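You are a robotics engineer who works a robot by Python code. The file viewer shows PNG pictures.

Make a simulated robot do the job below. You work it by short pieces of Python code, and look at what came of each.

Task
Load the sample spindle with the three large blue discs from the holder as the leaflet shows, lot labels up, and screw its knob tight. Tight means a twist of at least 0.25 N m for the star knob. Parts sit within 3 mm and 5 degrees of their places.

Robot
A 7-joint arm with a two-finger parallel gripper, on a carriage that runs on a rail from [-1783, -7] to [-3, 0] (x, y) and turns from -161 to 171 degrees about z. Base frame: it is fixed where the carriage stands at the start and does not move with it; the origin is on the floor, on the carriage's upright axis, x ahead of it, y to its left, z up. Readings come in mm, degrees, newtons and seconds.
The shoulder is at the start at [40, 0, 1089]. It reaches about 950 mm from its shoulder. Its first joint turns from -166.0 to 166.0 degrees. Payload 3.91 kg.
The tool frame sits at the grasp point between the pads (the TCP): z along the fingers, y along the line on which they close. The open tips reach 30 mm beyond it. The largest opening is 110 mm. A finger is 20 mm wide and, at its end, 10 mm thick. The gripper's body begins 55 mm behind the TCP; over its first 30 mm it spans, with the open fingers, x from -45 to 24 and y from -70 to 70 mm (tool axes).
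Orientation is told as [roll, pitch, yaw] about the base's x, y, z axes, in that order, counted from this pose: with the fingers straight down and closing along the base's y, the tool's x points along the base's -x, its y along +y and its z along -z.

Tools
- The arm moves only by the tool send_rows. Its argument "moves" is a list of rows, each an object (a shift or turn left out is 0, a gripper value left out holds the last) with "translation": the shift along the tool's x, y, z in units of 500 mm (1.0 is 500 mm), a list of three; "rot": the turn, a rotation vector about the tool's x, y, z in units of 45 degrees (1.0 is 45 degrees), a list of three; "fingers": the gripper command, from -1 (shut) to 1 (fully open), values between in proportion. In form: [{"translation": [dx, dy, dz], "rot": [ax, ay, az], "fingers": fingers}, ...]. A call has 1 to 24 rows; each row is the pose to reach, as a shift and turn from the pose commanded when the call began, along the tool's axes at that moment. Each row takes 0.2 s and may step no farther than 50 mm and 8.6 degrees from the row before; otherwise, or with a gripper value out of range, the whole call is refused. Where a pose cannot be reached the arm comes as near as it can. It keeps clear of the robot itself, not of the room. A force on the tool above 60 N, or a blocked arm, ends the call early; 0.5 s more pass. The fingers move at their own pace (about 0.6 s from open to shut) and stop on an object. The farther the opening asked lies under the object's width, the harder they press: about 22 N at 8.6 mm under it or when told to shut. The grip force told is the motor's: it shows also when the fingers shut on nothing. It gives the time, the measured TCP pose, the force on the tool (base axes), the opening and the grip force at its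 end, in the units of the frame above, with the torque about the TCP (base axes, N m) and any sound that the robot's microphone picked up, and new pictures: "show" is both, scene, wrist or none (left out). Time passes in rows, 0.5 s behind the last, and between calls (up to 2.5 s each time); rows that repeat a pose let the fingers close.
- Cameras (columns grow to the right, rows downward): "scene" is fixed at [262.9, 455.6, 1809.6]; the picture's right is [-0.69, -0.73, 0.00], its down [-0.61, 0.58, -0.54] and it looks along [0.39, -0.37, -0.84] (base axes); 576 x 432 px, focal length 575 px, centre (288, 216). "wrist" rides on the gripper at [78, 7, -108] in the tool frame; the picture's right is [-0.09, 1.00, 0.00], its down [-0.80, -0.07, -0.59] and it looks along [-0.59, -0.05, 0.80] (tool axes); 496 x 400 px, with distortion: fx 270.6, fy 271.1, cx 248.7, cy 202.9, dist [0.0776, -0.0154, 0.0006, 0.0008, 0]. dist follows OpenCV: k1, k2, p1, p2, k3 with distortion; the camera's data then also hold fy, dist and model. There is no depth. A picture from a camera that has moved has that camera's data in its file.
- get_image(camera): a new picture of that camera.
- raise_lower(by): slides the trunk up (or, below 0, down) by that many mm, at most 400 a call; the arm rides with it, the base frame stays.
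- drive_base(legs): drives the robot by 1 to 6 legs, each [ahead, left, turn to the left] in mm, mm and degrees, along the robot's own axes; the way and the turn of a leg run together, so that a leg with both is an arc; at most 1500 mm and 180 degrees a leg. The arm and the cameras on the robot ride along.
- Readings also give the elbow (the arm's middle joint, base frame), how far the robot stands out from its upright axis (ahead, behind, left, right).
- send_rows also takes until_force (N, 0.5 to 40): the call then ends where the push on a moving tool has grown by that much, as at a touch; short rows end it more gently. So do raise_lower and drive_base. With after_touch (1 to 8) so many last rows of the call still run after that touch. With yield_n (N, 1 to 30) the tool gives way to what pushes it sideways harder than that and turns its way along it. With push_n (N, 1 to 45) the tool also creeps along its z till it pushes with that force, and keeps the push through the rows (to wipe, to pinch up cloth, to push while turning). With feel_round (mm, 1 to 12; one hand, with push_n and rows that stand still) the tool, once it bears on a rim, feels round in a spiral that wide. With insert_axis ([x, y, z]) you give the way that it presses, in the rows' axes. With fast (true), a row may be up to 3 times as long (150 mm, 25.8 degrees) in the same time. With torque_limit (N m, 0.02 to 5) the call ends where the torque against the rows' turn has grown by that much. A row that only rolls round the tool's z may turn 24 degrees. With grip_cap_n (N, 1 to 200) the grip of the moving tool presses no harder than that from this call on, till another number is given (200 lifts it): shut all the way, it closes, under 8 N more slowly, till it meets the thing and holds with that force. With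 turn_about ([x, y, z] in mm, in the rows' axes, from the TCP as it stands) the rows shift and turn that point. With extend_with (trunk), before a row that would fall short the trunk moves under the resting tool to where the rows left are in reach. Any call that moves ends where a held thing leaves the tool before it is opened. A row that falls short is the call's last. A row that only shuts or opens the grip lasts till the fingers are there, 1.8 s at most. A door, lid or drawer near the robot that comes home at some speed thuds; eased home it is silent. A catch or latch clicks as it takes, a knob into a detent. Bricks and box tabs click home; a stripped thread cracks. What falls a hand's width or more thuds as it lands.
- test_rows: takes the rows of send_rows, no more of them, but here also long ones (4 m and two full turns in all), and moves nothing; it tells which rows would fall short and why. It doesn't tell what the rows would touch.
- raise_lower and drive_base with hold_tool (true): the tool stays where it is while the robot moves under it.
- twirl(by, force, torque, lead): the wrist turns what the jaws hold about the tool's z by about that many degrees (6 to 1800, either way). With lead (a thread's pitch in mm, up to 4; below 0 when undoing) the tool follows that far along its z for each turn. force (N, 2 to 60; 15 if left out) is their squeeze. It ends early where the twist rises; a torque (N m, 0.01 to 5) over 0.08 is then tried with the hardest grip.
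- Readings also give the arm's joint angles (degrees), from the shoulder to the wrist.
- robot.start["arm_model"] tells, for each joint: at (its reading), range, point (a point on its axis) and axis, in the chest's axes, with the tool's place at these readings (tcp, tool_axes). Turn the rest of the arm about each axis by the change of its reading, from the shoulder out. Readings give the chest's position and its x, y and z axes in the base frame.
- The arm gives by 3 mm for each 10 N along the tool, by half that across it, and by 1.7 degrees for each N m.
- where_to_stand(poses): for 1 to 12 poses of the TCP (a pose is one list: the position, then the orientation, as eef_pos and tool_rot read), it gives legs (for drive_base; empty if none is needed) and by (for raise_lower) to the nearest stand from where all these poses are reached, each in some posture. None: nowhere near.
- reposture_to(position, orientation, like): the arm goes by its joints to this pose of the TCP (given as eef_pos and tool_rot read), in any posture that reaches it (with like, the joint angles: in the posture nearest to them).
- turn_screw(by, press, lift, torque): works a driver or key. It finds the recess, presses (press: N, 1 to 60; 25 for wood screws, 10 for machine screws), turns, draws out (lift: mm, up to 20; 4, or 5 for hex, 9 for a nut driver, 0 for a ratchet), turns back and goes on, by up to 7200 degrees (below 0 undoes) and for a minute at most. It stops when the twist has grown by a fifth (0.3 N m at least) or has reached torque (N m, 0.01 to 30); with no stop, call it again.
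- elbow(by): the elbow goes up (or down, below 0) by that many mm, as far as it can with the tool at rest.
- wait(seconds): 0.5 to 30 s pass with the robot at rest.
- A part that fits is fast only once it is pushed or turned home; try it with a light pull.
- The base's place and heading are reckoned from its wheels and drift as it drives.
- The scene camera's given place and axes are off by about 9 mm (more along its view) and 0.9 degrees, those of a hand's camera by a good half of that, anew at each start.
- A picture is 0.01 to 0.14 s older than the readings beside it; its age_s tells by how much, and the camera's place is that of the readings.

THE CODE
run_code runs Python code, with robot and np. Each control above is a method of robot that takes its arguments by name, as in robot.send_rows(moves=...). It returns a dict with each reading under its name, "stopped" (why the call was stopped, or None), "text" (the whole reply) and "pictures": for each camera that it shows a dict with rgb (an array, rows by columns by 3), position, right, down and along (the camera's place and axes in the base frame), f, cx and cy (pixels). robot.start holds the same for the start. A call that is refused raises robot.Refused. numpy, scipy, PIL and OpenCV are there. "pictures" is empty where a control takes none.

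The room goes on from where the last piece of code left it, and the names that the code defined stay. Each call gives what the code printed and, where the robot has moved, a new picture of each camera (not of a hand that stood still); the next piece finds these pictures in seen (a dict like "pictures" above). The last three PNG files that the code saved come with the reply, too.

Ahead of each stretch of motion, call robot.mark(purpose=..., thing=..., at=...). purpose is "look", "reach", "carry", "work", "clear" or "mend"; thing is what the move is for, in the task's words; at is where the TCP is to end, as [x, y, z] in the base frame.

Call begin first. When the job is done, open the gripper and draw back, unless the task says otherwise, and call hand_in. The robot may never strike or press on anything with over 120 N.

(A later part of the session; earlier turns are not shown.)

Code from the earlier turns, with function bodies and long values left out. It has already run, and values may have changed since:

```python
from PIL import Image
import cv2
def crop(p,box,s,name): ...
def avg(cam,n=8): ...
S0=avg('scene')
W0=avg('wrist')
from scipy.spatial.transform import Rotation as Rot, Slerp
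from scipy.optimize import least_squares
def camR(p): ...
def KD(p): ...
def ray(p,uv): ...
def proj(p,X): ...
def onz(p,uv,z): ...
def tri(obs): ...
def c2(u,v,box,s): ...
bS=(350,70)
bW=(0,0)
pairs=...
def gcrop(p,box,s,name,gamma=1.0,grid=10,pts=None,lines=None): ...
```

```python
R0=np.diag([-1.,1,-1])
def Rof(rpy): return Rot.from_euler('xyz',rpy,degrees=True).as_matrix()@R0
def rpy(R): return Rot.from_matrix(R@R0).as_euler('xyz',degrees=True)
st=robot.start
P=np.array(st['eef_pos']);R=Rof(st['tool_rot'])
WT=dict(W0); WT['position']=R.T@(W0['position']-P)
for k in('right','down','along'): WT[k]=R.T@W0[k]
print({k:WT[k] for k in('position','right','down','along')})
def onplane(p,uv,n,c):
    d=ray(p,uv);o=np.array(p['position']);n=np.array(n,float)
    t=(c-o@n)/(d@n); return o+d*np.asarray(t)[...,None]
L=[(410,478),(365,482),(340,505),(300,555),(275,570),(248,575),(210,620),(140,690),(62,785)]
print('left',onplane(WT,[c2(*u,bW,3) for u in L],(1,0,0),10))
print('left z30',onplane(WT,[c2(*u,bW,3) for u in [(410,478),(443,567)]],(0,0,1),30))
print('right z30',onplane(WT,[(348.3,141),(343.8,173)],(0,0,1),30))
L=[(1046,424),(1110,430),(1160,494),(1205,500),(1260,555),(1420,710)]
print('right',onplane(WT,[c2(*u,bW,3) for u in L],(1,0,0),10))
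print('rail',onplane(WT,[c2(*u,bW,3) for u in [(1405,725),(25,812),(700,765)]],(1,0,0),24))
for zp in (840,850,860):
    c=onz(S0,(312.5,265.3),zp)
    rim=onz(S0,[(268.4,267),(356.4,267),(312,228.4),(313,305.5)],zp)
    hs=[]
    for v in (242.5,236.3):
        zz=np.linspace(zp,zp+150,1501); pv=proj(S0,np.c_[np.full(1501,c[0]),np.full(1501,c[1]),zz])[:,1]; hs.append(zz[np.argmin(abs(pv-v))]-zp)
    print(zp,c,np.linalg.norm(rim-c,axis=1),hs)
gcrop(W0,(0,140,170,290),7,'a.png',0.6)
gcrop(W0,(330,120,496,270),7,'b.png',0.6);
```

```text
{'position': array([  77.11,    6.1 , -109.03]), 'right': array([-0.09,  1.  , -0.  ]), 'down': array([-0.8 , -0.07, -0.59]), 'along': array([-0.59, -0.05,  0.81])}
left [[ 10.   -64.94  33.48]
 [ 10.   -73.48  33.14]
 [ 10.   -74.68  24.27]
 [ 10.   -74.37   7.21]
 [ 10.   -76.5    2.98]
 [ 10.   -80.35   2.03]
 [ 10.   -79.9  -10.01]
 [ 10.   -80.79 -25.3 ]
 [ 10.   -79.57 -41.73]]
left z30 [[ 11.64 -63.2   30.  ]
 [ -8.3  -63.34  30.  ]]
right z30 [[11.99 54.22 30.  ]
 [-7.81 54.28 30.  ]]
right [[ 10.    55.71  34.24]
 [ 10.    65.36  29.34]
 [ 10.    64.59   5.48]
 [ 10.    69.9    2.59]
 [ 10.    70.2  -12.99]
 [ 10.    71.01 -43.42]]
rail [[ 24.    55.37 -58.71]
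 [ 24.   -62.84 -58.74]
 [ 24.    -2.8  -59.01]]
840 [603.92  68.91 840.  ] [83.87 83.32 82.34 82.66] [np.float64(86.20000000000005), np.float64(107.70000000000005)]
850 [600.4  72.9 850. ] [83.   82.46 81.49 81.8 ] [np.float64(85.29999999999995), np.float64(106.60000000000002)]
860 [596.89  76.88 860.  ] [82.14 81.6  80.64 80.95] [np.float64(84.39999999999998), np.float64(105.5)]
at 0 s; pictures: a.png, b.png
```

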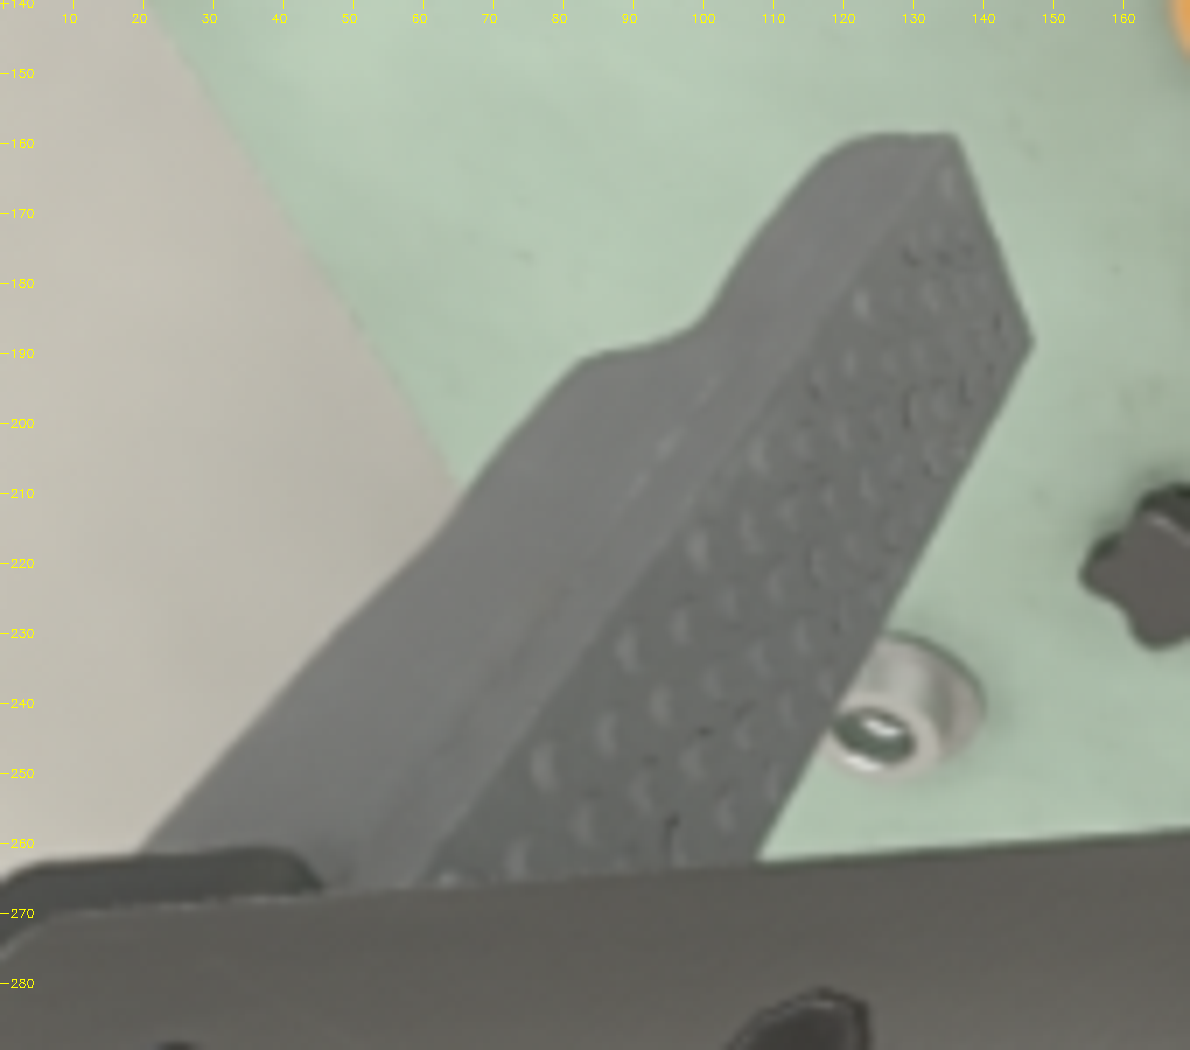

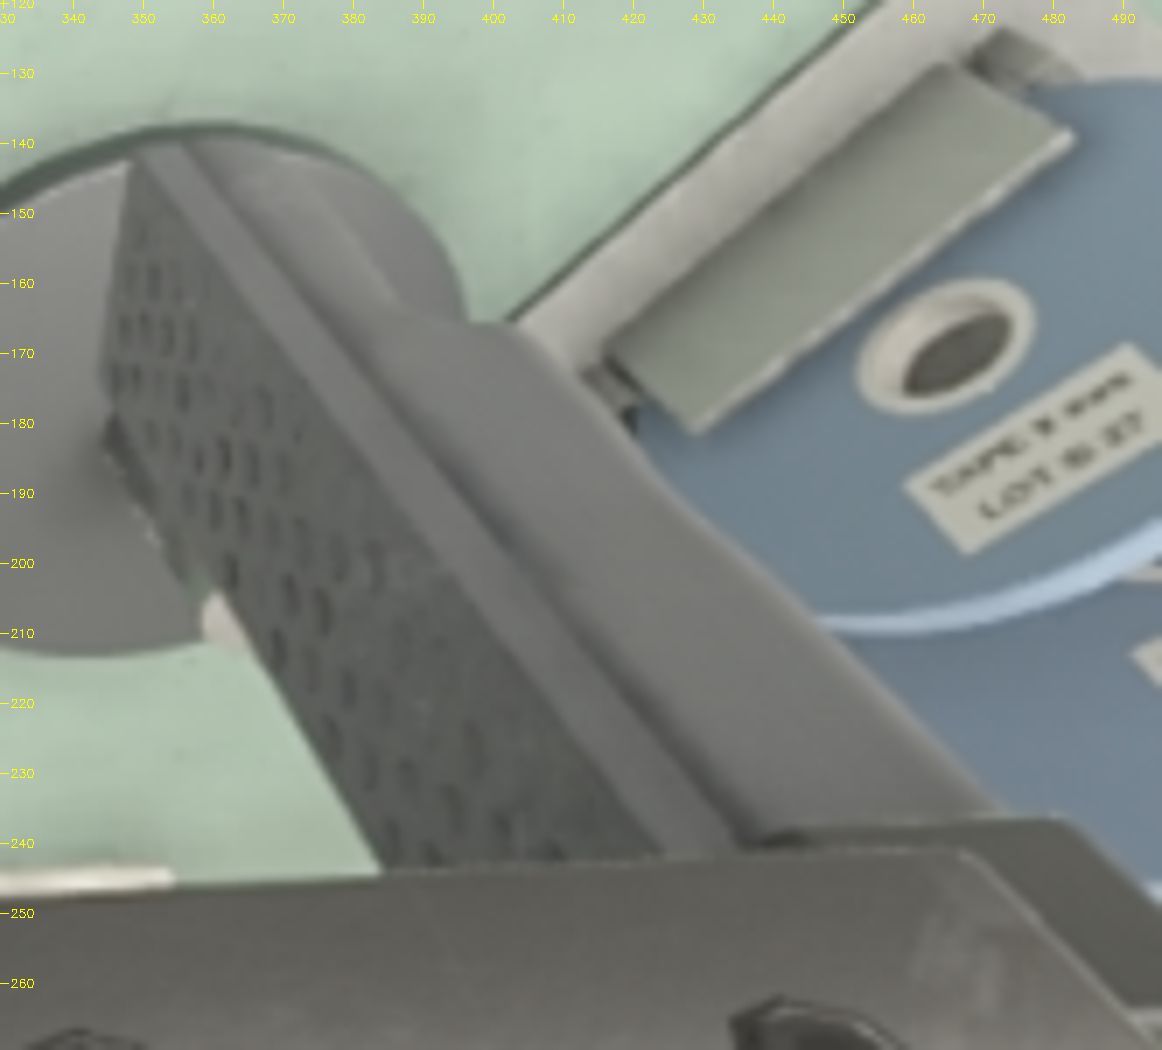

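```python
from scipy.interpolate import CubicSpline
CP=np.array(st['eef_pos'],float); CR=Rof([0,0,0]); last=st
VIEWS={}
def snap(name,r=None,n=4,scene=True):
    r=r or last
    v={'W':avg('wrist',n),'P':np.array(r['eef_pos'],float),'R':Rof(r['tool_rot']),'gap':r['finger_gap']}
    if scene: v['S']=avg('scene',n)
    VIEWS[name]=v; return v
VIEWS['start']={'W':W0,'S':S0,'P':np.array(st['eef_pos']),'R':Rof(st['tool_rot']),'gap':110}
def g2f(g): return float(np.clip(g/55.-1,-1,1))
def mkrows(poses,P0=None,R0_=None):
    P0=CP if P0 is None else P0; R0_=CR if R0_ is None else R0_
    rows=[]
    for p in poses:
        row={'translation':list(map(float,R0_.T@(np.array(p[0])-P0)/500)),'rot':list(map(float,Rot.from_matrix(R0_.T@p[1]).as_rotvec(degrees=True)/45))}
        if len(p)>2 and p[2] is not None: row['fingers']=g2f(p[2])
        rows.append(row)
    return rows
def brief(r):
    skip=('stands out','chest axes','robot x','elbow','trunk travel')
    print(' | '.join(l for l in r['text'].split('\n') if not l.startswith(skip)))
def send(poses,**kw):
    global CP,CR,last
    r=robot.send_rows(moves=mkrows(poses),**kw); last=r
    if r['stopped'] or 'push_n' in kw or 'yield_n' in kw:
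        CP=np.array(r['eef_pos'],float); CR=Rof(r['tool_rot'])
    else:
        CP=np.array(poses[-1][0],float); CR=poses[-1][1]
    brief(r); print('stopped:',r['stopped'],' cmd',CP,rpy(CR))
    return r
def ang(A,B): return np.degrees(Rot.from_matrix(A.T@B).magnitude())
def timepath(fn,vmax=42,wmax=7.8,ramp=3,nmax=24):
    s=np.linspace(0,1,401); Q=[fn(x) for x in s]
    c=np.r_[0,np.cumsum([max(np.linalg.norm(b[0]-a[0])/vmax,ang(a[1],b[1])/wmax,1e-9) for a,b in zip(Q,Q[1:])])]
    n=1
    while True:
        w=np.array([min(1,(i+1)/(ramp+1.),(n-i)/(ramp+1.)) for i in range(n)])
        if w.sum()>=c[-1]: break
        n+=1
    return [fn(x) for x in np.interp(np.cumsum(w)/w.sum()*c[-1],c,s)]
def bez(pts,s):
    pts=[np.array(p,float) for p in pts]
    while len(pts)>1: pts=[a*(1-s)+b*s for a,b in zip(pts,pts[1:])]
    return pts[0]
def sm(s,a=0,b=1):
    x=np.clip((s-a)/(b-a),0,1); return x*x*(3-2*x)
def path(ctrl,R1=None,gap=None,ra=0,rb=1,gs=0,**kw):
    P0=CP.copy();Ra=CR.copy();R1=Ra if R1 is None else R1
    rv=Rot.from_matrix(Ra.T@R1).as_rotvec()
    return timepath(lambda s:(bez([P0]+list(ctrl),s),Ra@Rot.from_rotvec(rv*sm(s,ra,rb)).as_matrix(),gap if s>=gs else None),**kw)
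RT=Rof([0,30,0])
sp=np.array([503,-253,835.])
hov=sp-24*RT[:,2]+[0,0,70]
ps=path([hov+[-10,15,110],hov],RT,gap=76)
print(len(ps)); print(robot.test_rows(moves=mkrows(ps))['text'])
robot.mark(purpose='reach',thing='first orange spacer',at=list(map(float,sp-24*RT[:,2])))
r=send(ps); v=snap('h1')
gcrop(v['W'],(0,0,496,400),2.5,'a.png',1,grid=50);
```

```text
12
every row is in reach
clock: 2.9 | eef_pos: [514.5, -254.3, 925.1] | tool_rot: [0.1, 30.2, -0.2] | ft_force: [0.0, -0.2, 1.0] | moment: [0.0, 0.0, -0.03] | finger_gap: 76.1 | grasp_force: 0.0 | joint angles: [22.1, 52.1, -2.8, 75.7, -9.7, 80.2, -20.1] | joints allow a turn about the tool's z of: [240.0, -180.0] | chest position: [-0.4, 0.3, 1089.6]
stopped: None  cmd [ 515.   -253.    925.78] [ 0. 30.  0.]
at 3 s; pictures: scene, wrist, a.png
```

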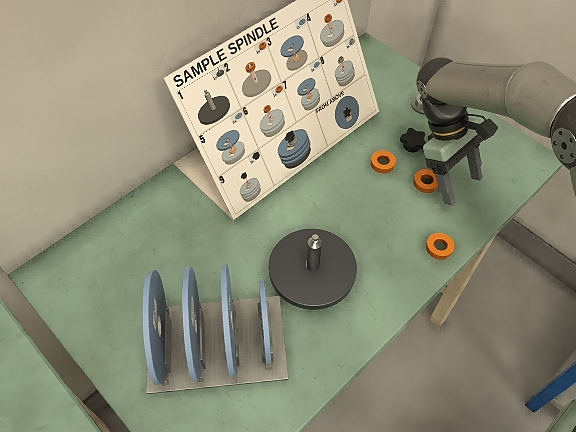

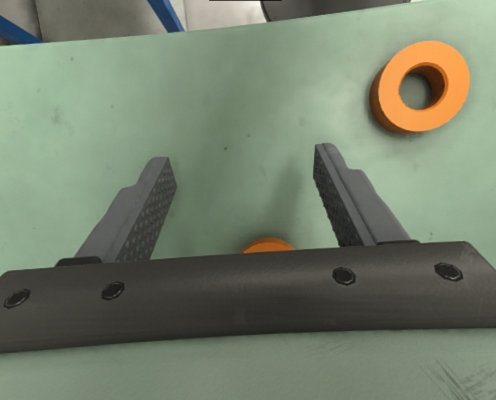

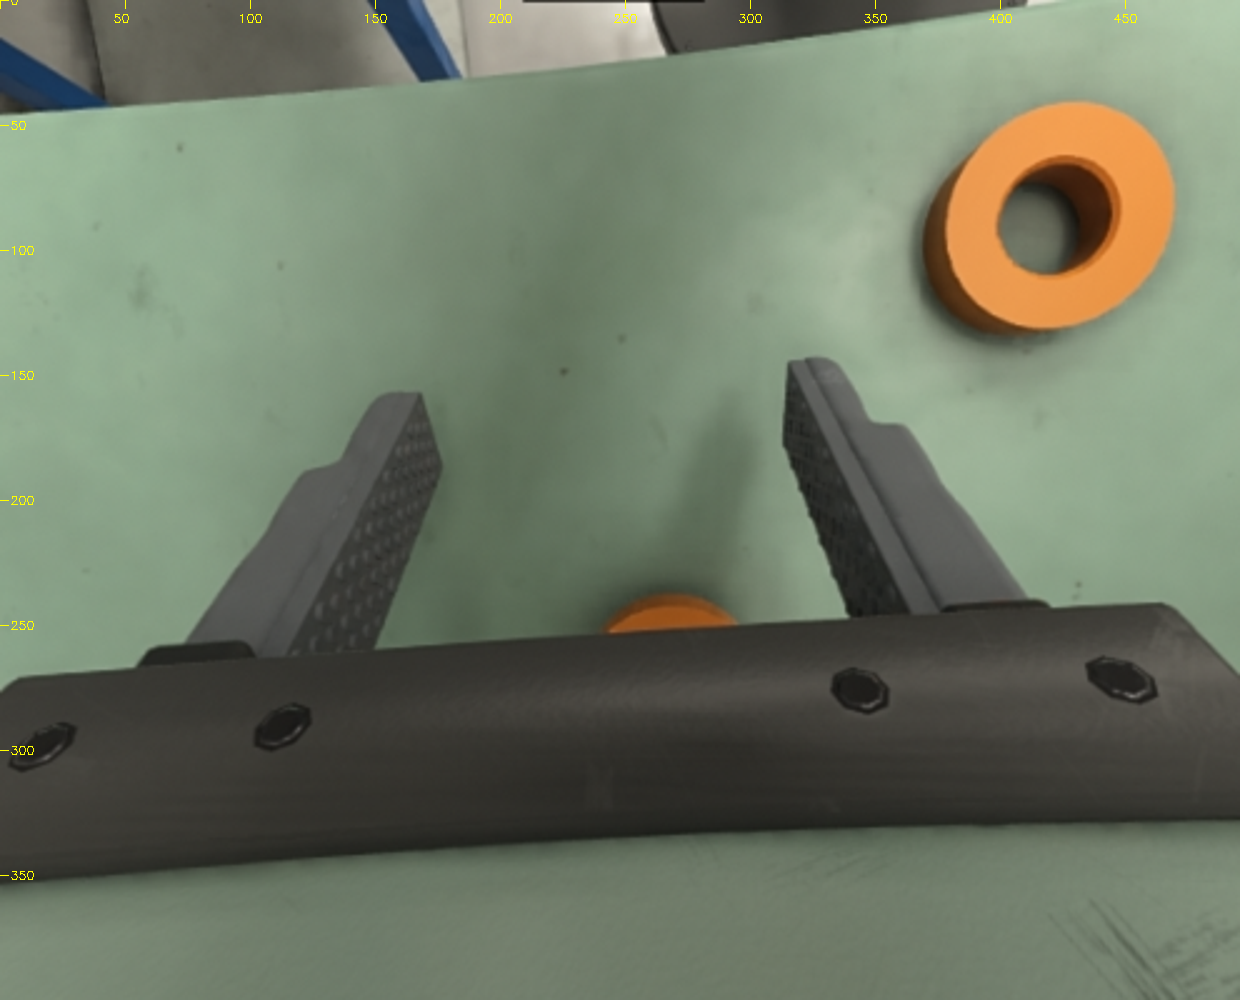

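```python
print(r['text'])
v=VIEWS['h1']
d=np.abs(v['S']['f32']-S0['f32']).max(2)
Image.fromarray(np.clip(d*4,0,255).astype(np.uint8)).resize((1152,864)).save('a.png')
print(tri([(v['S'],(440.3,244)),(v['W'],(423,86))]))
gcrop(v['W'],(360,30,480,145),9,'b.png',1)
gcrop(v['S'],(400,120,510,270),8,'c.png',0.7);
```

```text
clock: 2.9
eef_pos: [514.5, -254.3, 925.1]
tool_rot: [0.1, 30.2, -0.2]
ft_force: [0.0, -0.2, 1.0]
moment: [0.0, 0.0, -0.03]
finger_gap: 76.1
grasp_force: 0.0
joint angles: [22.1, 52.1, -2.8, 75.7, -9.7, 80.2, -20.1]
elbow: [337.8, -124.3, 1293.3]
joints allow a turn about the tool's z of: [240.0, -180.0]
trunk travel left (down, up): [-534.0, 56.0]
robot x, y, heading: [1.9, 1.8, -0.0]
stands out: [680.0, 1993.0, 244.0, 310.0]
chest position: [-0.4, 0.3, 1089.6]
chest axes: [[1.0, 0.0, 0.0002], [0.0, 1.0, -0.0001], [-0.0002, 0.0001, 1.0]]
(array([ 458.25, -133.94,  859.73]), [np.float64(4.169706376432592), np.float64(4.169706376432677)])
at 3 s; pictures: a.png, b.png, c.png
```

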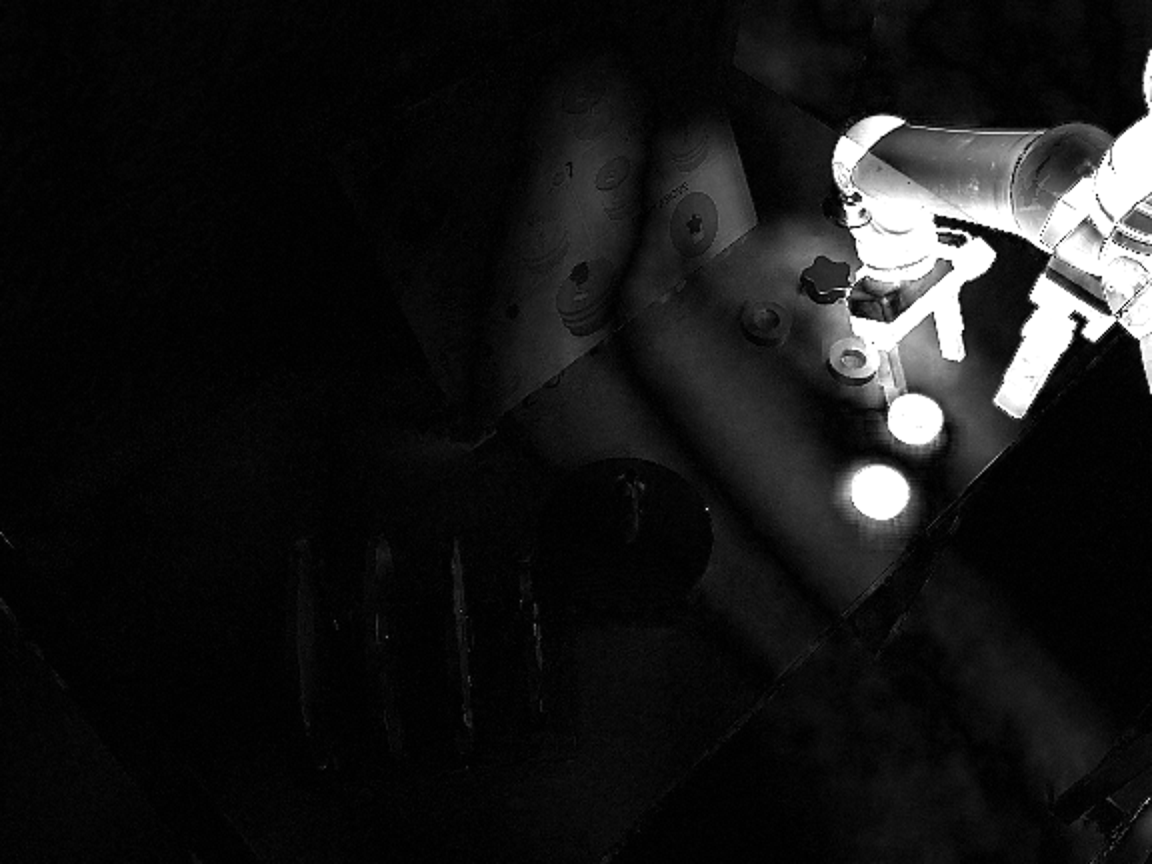

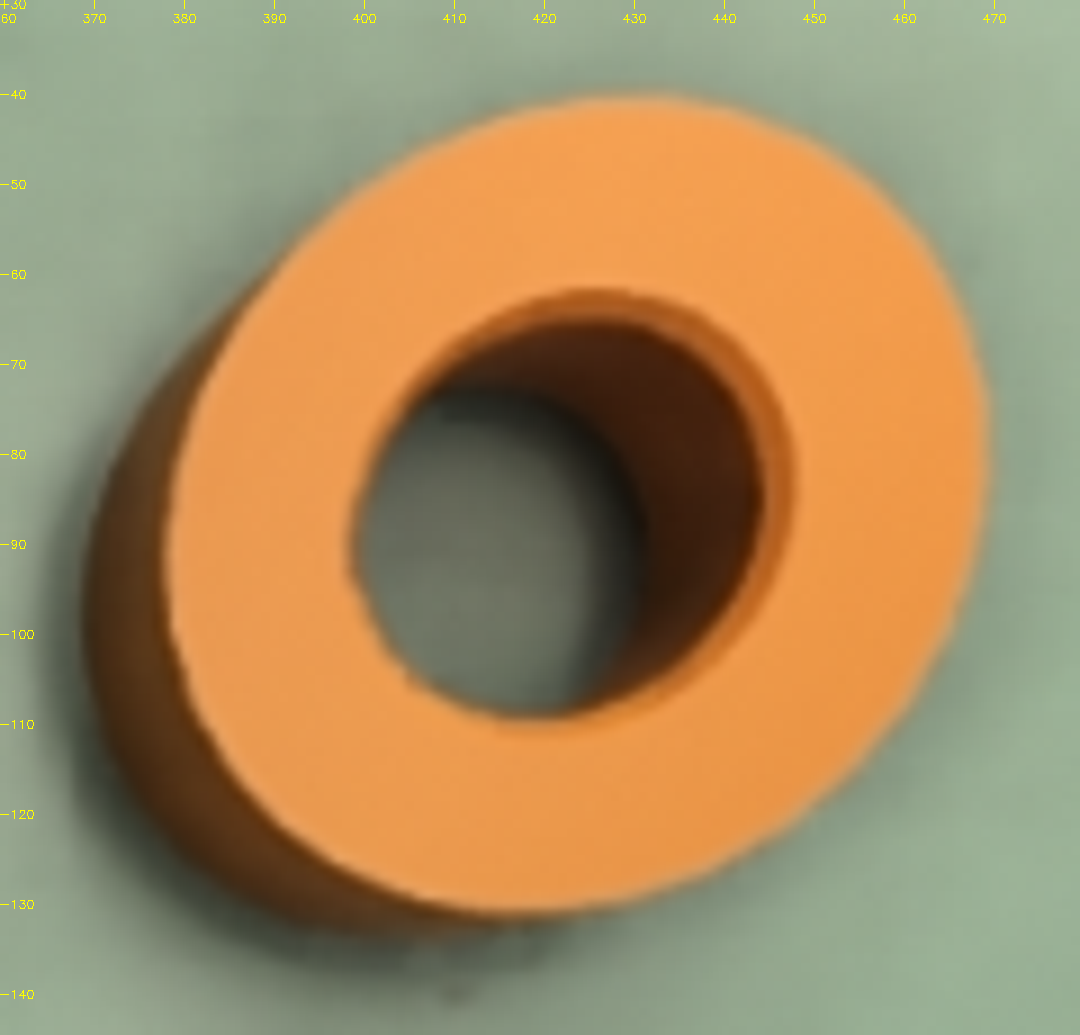

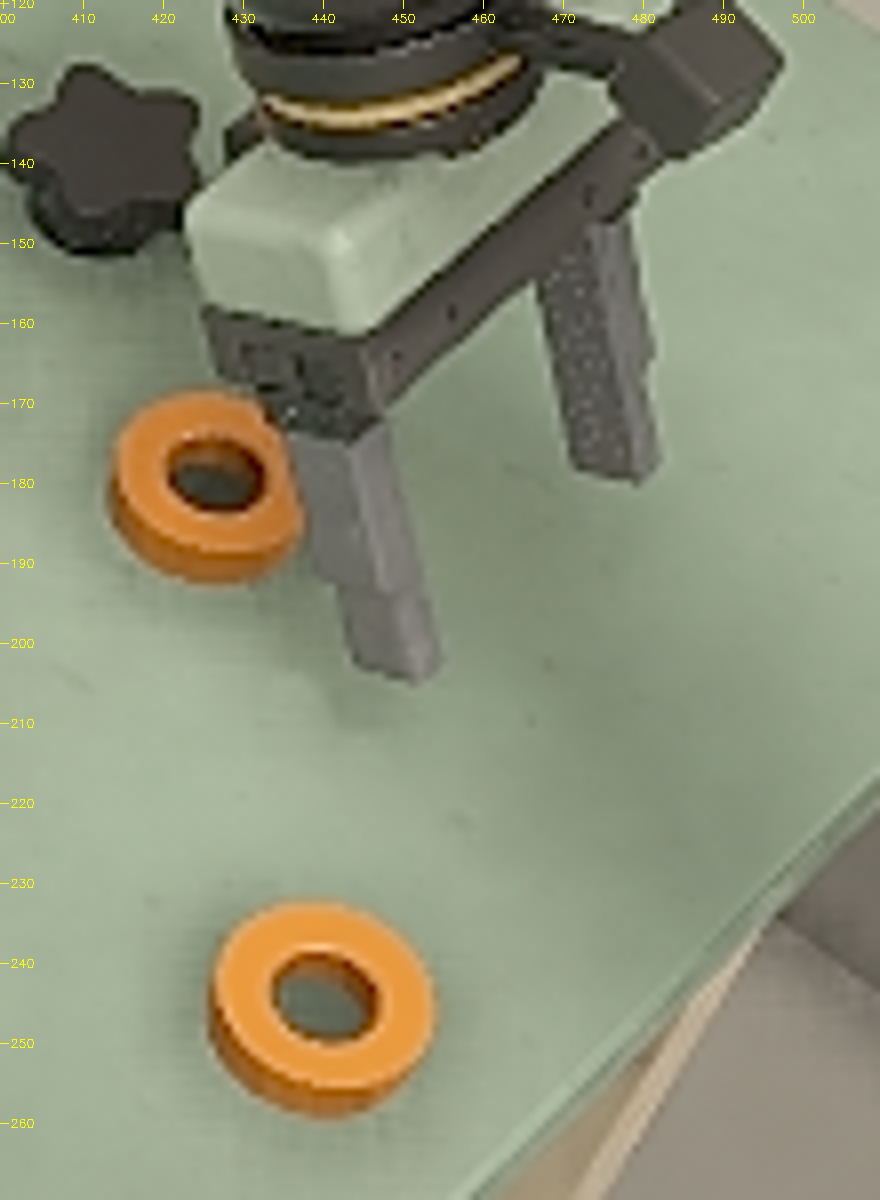

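```python
from scipy.ndimage import map_coordinates, gaussian_filter1d
PAR={}; PRI={}
def par(name,val,sig=None):
    PAR[name]=np.atleast_1d(np.array(val,float))
    if sig is not None: PRI[name]=(PAR[name].copy(),np.broadcast_to(np.array(sig,float),PAR[name].shape))
par('sr',[0,0,0],0.7);par('st',[0,0,0],[7,7,12]);par('wr',[0,0,0],0.45);par('wt',[0,0,0],[4,4,7])
def cam(view,c,Q=None):
    Q=Q or PAR; p=dict(VIEWS[view][c]); R=camR(p); k='s' if c=='S' else 'w'
    p['position']=p['position']+R@Q[k+'t']
    R=R@Rot.from_rotvec(Q[k+'r'],degrees=True).as_matrix()
    p['right'],p['down'],p['along']=R.T
    return p
def tool2b(view,x): return VIEWS[view]['P']+np.array(x,float)@VIEWS[view]['R'].T
def b2tool(view,x): return (np.array(x,float)-VIEWS[view]['P'])@VIEWS[view]['R']
def basis(n):
    n=np.array(n,float);n/=np.linalg.norm(n)
    a=np.array([1.,0,0]) if abs(n[2])>.7 else np.array([0,0,1.])
    a=a-n*(a@n);a/=np.linalg.norm(a);return a,np.cross(n,a)
def circ(c,r,n=(0,0,1),th=None):
    th=np.radians(np.arange(0,361,5) if th is None else th);a,b=basis(n)
    return np.array(c)+r*(np.outer(np.cos(th),a)+np.outer(np.sin(th),b))
def circres(p,uv,c,r,n=(0,0,1)):
    n=np.array(n,float);c=np.array(c,float)
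    X=onplane(p,uv,n,c@n).reshape(-1,3);d=X-c;d/=np.linalg.norm(d,axis=1)[:,None]
    t=np.cross(n,d);q=proj(p,c+r*d).reshape(-1,2);tt=proj(p,c+r*d+.1*t).reshape(-1,2)-q
    tt/=np.linalg.norm(tt,axis=1)[:,None];e=np.array(uv).reshape(-1,2)-q
    return e[:,0]*tt[:,1]-e[:,1]*tt[:,0]
def edges(img,q,nr,w=2.5,minstr=6):
    out=[];s=np.arange(-w-1,w+1.01,.1)
    for a,n in zip(q,nr):
        if not(3<a[0]<img.shape[1]-4 and 3<a[1]<img.shape[0]-4): continue
        xy=a+np.outer(s,n)
        pr=np.array([map_coordinates(img[...,k],[xy[:,1],xy[:,0]],order=1) for k in range(3)])
        g=np.linalg.norm(gaussian_filter1d(pr,5,axis=1,order=1,mode='nearest'),axis=0)*10
        i=10+np.argmax(g[10:-10])
        if 10<i<len(s)-11 and g[i]>minstr: out.append(xy[i])
    return np.array(out)
def ell_edges(img,pts,w=2,keep=None,N=48):
    e=cv2.fitEllipse(np.float32(pts));th=np.linspace(0,2*np.pi,N,endpoint=False);a=np.radians(e[2])
    M=np.array([[np.cos(a),-np.sin(a)],[np.sin(a),np.cos(a)]])
    q=np.c_[np.cos(th)*e[1][0]/2,np.sin(th)*e[1][1]/2]@M.T+e[0]
    n=np.c_[np.cos(th)/e[1][0],np.sin(th)/e[1][1]]@M.T;n/=np.linalg.norm(n,axis=1)[:,None]
    if keep: m=np.array([keep(*x) for x in q]);q=q[m];n=n[m]
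    return edges(img,q,n,w)
def circ_edges(p,c,r,n=(0,0,1),th=None,w=2,keep=None,minstr=6):
    th=np.arange(0,360,7.5) if th is None else np.array(th,float)
    q=proj(p,circ(c,r,n,th));t=proj(p,circ(c,r,n,th+.1))-q;t/=np.linalg.norm(t,axis=1)[:,None]
    nr=np.c_[t[:,1],-t[:,0]]
    if keep: m=np.array([keep(*x) for x in q]);q=q[m];nr=nr[m]
    return edges(p['f32'],q,nr,w,minstr)
def orange_top(p,uv):
    a=p['f32'];m=((a[...,0]>195)&(a[...,0]-a[...,2]>110)).astype(np.uint8)
    cs,_=cv2.findContours(m,cv2.RETR_EXTERNAL,cv2.CHAIN_APPROX_NONE)
    c=min([c for c in cs if len(c)>15],key=lambda c:np.linalg.norm(c.reshape(-1,2).mean(0)-uv))
    return ell_edges(a,c.reshape(-1,2),1.8)
OBS={}
def addc(name,view,c,uv,fn,sig=.3):
    uv=np.array(uv);w=1/sig/np.sqrt(max(1,len(uv)/10))
    OBS[name]=(lambda Q:circres(cam(view,c,Q),uv,*fn(Q)),w)
def addp(name,view,c,uv,fn,sig=.5):
    OBS[name]=(lambda Q:(proj(cam(view,c,Q),fn(Q))-np.array(uv)).ravel(),1/sig)
def solve(show=True,only=None,obs=None):
    keys=list(only or PAR);sz=np.cumsum([0]+[len(PAR[k]) for k in keys]); O={k:OBS[k] for k in (obs or OBS)}
    def un(x):
        Q=dict(PAR);Q.update({k:x[a:b] for k,a,b in zip(keys,sz,sz[1:])});return Q
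    def f(x):
        Q=un(x);return np.concatenate([o(Q)*w for o,w in O.values()]+[(Q[k]-m)/s for k,(m,s) in PRI.items() if k in keys])
    s=least_squares(f,np.concatenate([PAR[k] for k in keys]),loss='soft_l1',f_scale=2.5,x_scale='jac')
    PAR.update(un(s.x));sd=un(np.sqrt(np.diag(np.linalg.pinv(s.jac.T@s.jac))))
    if show:
        for k in keys:
            if not k.startswith('_'): print(k,PAR[k],'+-',sd[k])
        print({k:round(float(np.sqrt(np.mean(o(PAR)**2))),2) for k,(o,w) in O.items()})
par('zt',840);par('hs',16,3);par('rs',25);par('pw',9.5,.7);par('tz',30,.5)
for k,xy in dict(s1=(498,-240),s1b=(460,-135),s2=(590,-255),s3=(685,-225)).items(): par(k,xy)
top=lambda k:(lambda Q:(np.r_[Q[k],Q['zt']+Q['hs']],Q['rs'][0]))
for k,a,b in [('s1',(458,207),(182,142)),('s2',(427,179),(187,184)),('s3',(383,160),(209,220))]:
    addc(k+'S','start','S',orange_top(S0,a),top(k));addc(k+'W','start','W',orange_top(W0,b),top(k))
addc('s1bS','h1','S',orange_top(v['S'],(440,244)),top('s1b'));addc('s1bW','h1','W',orange_top(v['W'],(423,86)),top('s1b'))
addc('s1bWb','h1','W',[c2(*u,(360,30),9) for u in [(82,600),(86,690),(97,500),(125,790),(185,870),(140,410),(260,915)]],lambda Q:(np.r_[Q['s1b'],Q['zt']],Q['rs'][0]),.5)
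def tips(view):
    g=VIEWS[view]['gap']/2
    return lambda Q:tool2b(view,[[Q['pw'][0],-g,Q['tz'][0]],[-Q['pw'][0],-g,Q['tz'][0]],[Q['pw'][0],g,Q['tz'][0]],[-Q['pw'][0],g,Q['tz'][0]]])
addp('tip0','start','W',[(136.2,158.7),(147.3,188.4),(348.3,141),(343.8,173.5)],tips('start'),.7)
gcrop(v['W'],(130,120,370,210),6,'a.png',.7)
gcrop(W0,(0,60,330,270),4.5,'b.png',1.6)
gcrop(S0,(390,130,576,290),7,'c.png',1.3);
solve()
```

```text
sr [0.57 0.58 0.22] +- [0.28 0.31 0.23]
st [ 4.32 -0.77 20.77] +- [5.95 5.88 4.61]
wr [0.   0.16 0.08] +- [0.11 0.11 0.17]
wt [ 3.89 -0.02 10.63] +- [0.36 0.41 0.65]
zt [855.88] +- [1.01]
hs [14.63] +- [0.42]
rs [25.07] +- [0.11]
pw [9.39] +- [0.2]
tz [29.86] +- [0.5]
s1 [ 489.12 -234.17] +- [0.65 0.62]
s1b [ 461.46 -143.55] +- [0.46 0.53]
s2 [ 574.91 -245.46] +- [0.85 0.74]
s3 [ 667.81 -219.65] +- [1.15 0.92]
{'s1S': 0.13, 's1W': 0.09, 's2S': 0.16, 's2W': 0.12, 's3S': 0.16, 's3W': 0.15, 's1bS': 0.13, 's1bW': 0.12, 's1bWb': 0.3, 'tip0': 0.12}
at 3 s; pictures: a.png, b.png, c.png
```

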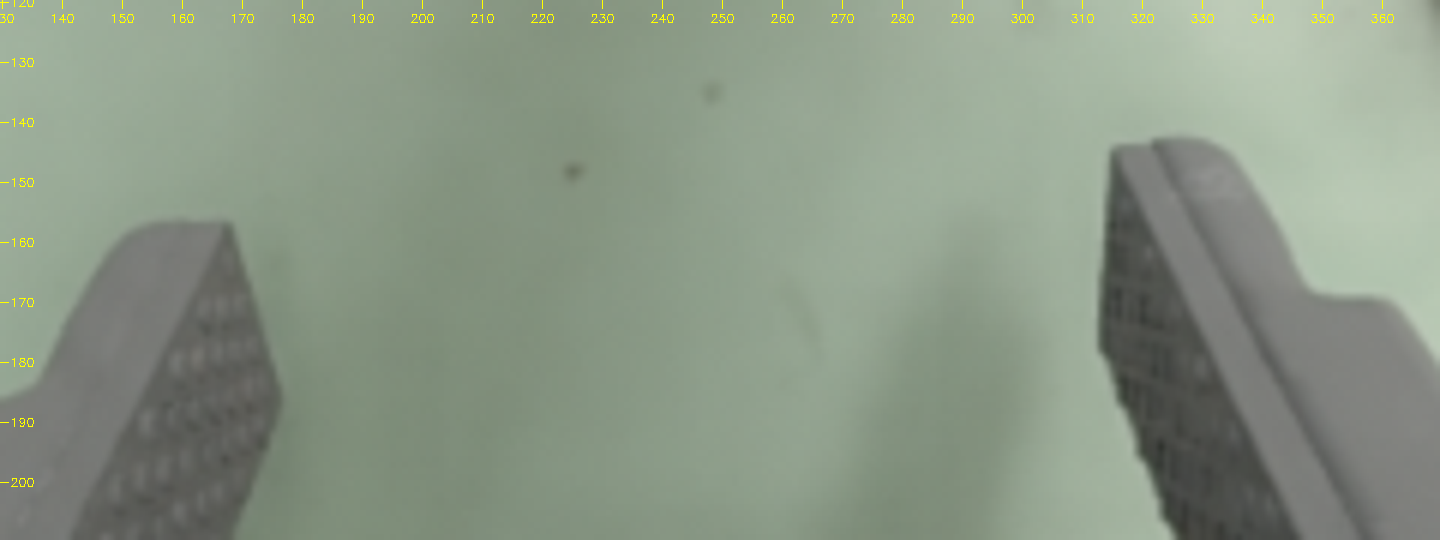

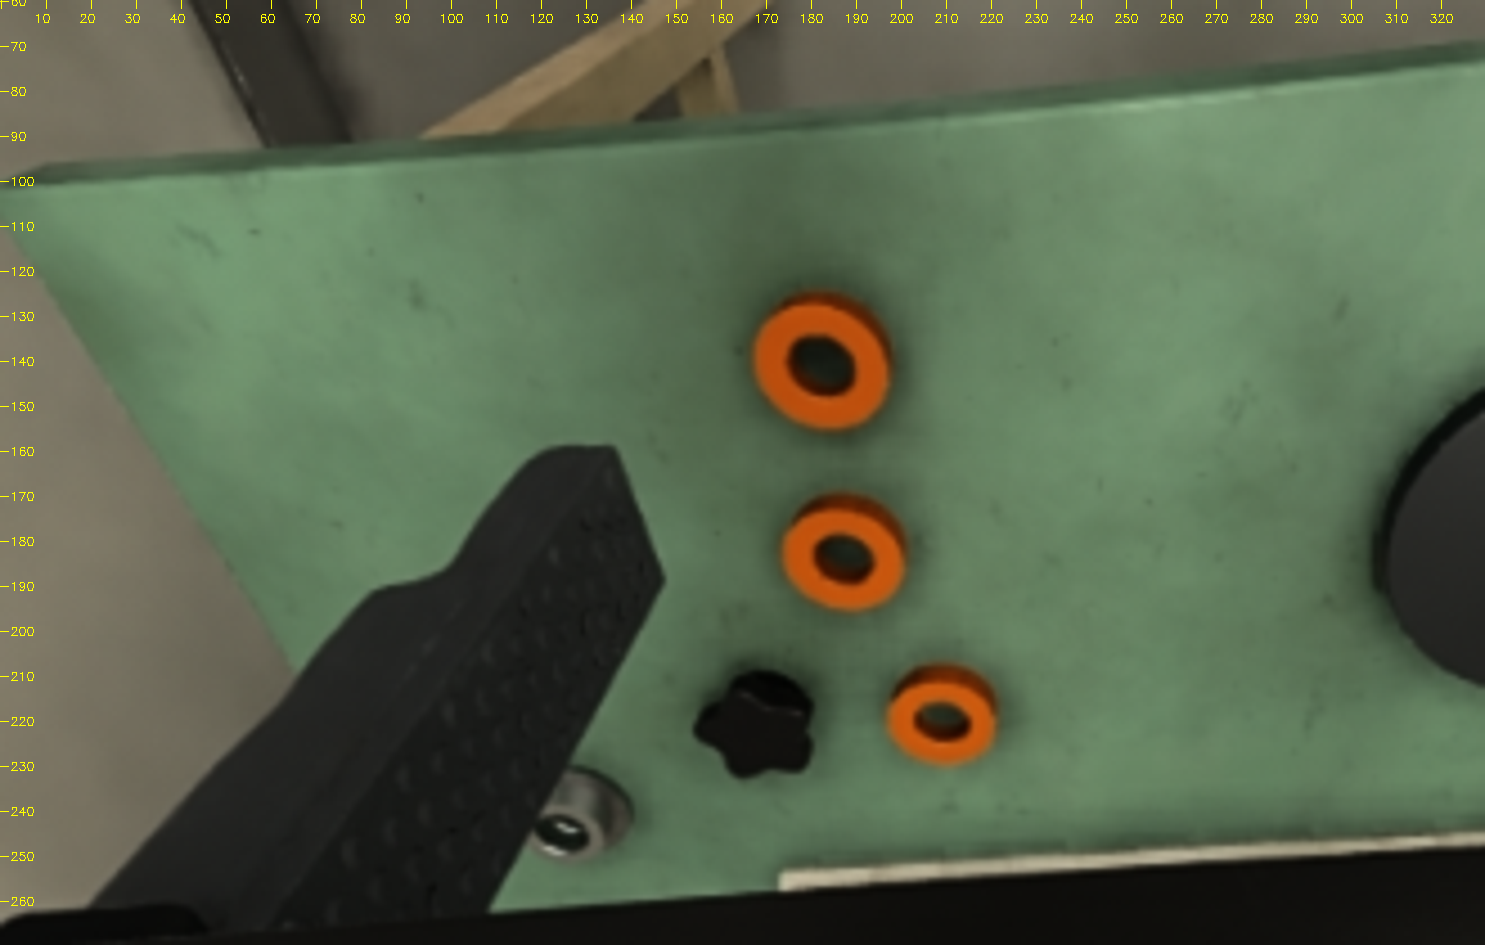

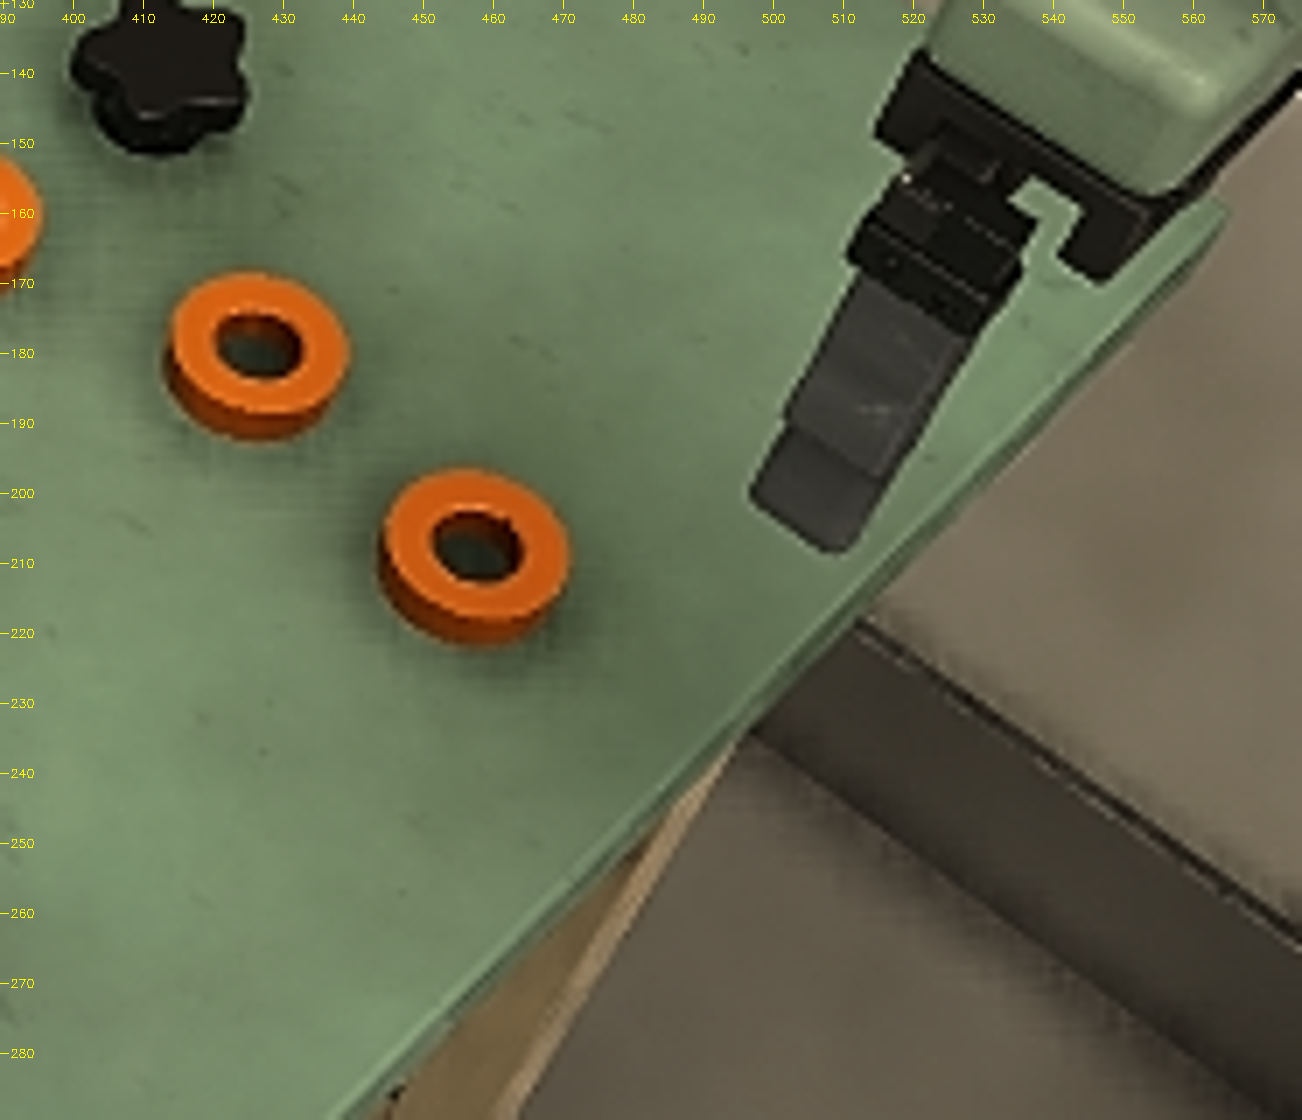

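```python
addp('tip1','h1','W',[(168,156.4),(176.7,186.3),(314.8,144),(312.7,176.5)],tips('h1'),.7)
def spot(p,uv,rad=2):
    g=p['f32'].mean(2);d=cv2.GaussianBlur(g,(0,0),3)-cv2.GaussianBlur(g,(0,0),.8)
    u,w=int(round(uv[0])),int(round(uv[1]));s=d[w-rad:w+rad+1,u-rad:u+rad+1];j,i=np.unravel_index(s.argmax(),s.shape);u+=i-rad;w+=j-rad
    f=lambda a,b,c:.5*(a-c)/(a-2*b+c)
    return (u+f(*d[w,u-1:u+2]),w+f(*d[w-1:w+2,u]))
for k,obs in {'_m1':[('start','W',(93.2,103.4)),('h1','W',(72,59)),('h1','S',(522.3,194.8))],'_m2':[('start','W',(164,137.7)),('h1','W',(225.2,148.2)),('h1','S',(468.3,202.6))]}.items():
    par(k,onz(cam(*obs[0][:2]),obs[0][2],856)[:2])
    for vw,c,uv in obs:
        s=spot(VIEWS[vw][c],uv,1);addp(k+vw+c,vw,c,s,(lambda k:lambda Q:np.r_[Q[k],Q['zt']])(k),.4)
cs=cam('start','S');cw=cam('start','W')
par('sp',onz(cs,(312.5,265.3),875)[:2]);par('zp',875);par('rp',80)
e=ell_edges(S0['f32'],[c2(*u,(260,220),11) for u in [(95,530),(1067,530),(570,95),(590,945),(200,250),(940,250),(240,830),(930,820)]],1.2,keep=lambda u,v:v<272)
plat=lambda Q:(np.r_[Q['sp'],Q['zp']],Q['rp'][0])
addc('platS','start','S',e,plat)
addc('platS2','start','S',[c2(*u,(260,220),11) for u in [(590,947),(400,918),(780,918)]],plat,.6)
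e=ell_edges(W0['f32'],[c2(*u,(296,128),11) for u in [(135,650),(175,800),(300,900),(500,945),(680,923),(1105,400),(1060,280),(950,185),(450,215),(250,365)]],1.5,keep=lambda u,v:(v>193 and u<356) or (u>383 and v<163))
addc('platW','start','W',e,plat)
addc('platW2','start','W',[c2(*u,(296,128),11) for u in [(450,212),(250,365),(560,167),(160,520)]],plat,.6)
solve()
cs=cam('start','S');cw=cam('start','W')
def fingerlines(view,c):
    g=VIEWS[view]['gap']/2;L=[]
    for s in(1,-1):
        for x in(10,-10): L.append(proj(cam(view,c),tool2b(view,[[x,s*g,-50],[x,s*g,30],[x,s*(g+10),30],[x,s*(g+10),5],[x,s*(g+15),5],[x,s*(g+15),-50]])))
    return L
gcrop(v['S'],(400,120,510,220),9,'a.png',0.7,lines=fingerlines('h1','S'))
gcrop(S0,(480,120,576,220),9,'b.png',0.7,lines=fingerlines('start','S'))
gcrop(S0,(135,255,295,400),8,'c.png',0.8)
print('edge',onz(cs,[c2(942,1000,(130,210),5),c2(1200,738,(130,210),5)],856),onz(cw,[c2(700,252,bW,3)],856))
WT=dict(cw);WT['position']=b2tool('start',cw['position'])
for k in('right','down','along'): WT[k]=VIEWS['start']['R'].T@cw[k]
print(WT['position'])
print('left',onplane(WT,[(136.2,158.7),(122,158.7),(115,163),(100,185),(83,190.6),(20,260)],(1,0,0),9.5))
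print('rail',onplane(WT,[(468,241.5),(8,270.5),(233,255)],(1,0,0),24))
```

```text
sr [0.48 0.66 0.16] +- [0.19 0.24 0.17]
st [ 3.6  -2.71 23.24] +- [4.72 3.73 3.73]
wr [0.01 0.29 0.17] +- [0.1  0.08 0.14]
wt [ 2.59  0.42 10.22] +- [0.29 0.35 0.76]
zt [856.96] +- [0.89]
hs [14.14] +- [0.38]
rs [25.1] +- [0.09]
pw [9.48] +- [0.16]
tz [29.76] +- [0.51]
s1 [ 489.11 -234.17] +- [0.48 0.46]
s1b [ 461.85 -144.27] +- [0.43 0.45]
s2 [ 574.75 -245.37] +- [0.61 0.59]
s3 [ 667.46 -219.54] +- [0.85 0.78]
sp [592.41  62.78] +- [1.33 0.73]
zp [875.61] +- [1.55]
rp [79.47] +- [0.33]
{'s1S': 0.15, 's1W': 0.11, 's2S': 0.17, 's2W': 0.11, 's3S': 0.17, 's3W': 0.16, 's1bS': 0.19, 's1bW': 0.12, 's1bWb': 0.39, 'tip0': 1.28, 'tip1': 1.5, '_m1startW': 0.62, '_m1h1W': 0.35, '_m1h1S': 0.58, '_m2startW': 0.09, '_m2h1W': 0.11, '_m2h1S': 0.47, 'platS': 0.2, 'platS2': 0.24, 'platW': 0.23, 'platW2': 0.6}
edge [[409.46 232.84 856.  ]
 [409.88 108.75 856.  ]] [ 408.83 -136.73  856.  ]
[  70.53    8.11 -101.05]
left [[  9.5  -55.79  29.12]
 [  9.5  -63.71  30.39]
 [  9.5  -65.64  25.88]
 [  9.5  -64.01   4.63]
 [  9.5  -69.76   0.85]
 [  9.5  -69.82 -38.86]]
rail [[ 24.    51.54 -57.27]
 [ 24.   -51.89 -56.74]
 [ 24.     0.61 -57.31]]
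at 3 s; pictures: a.png, b.png, c.png
```

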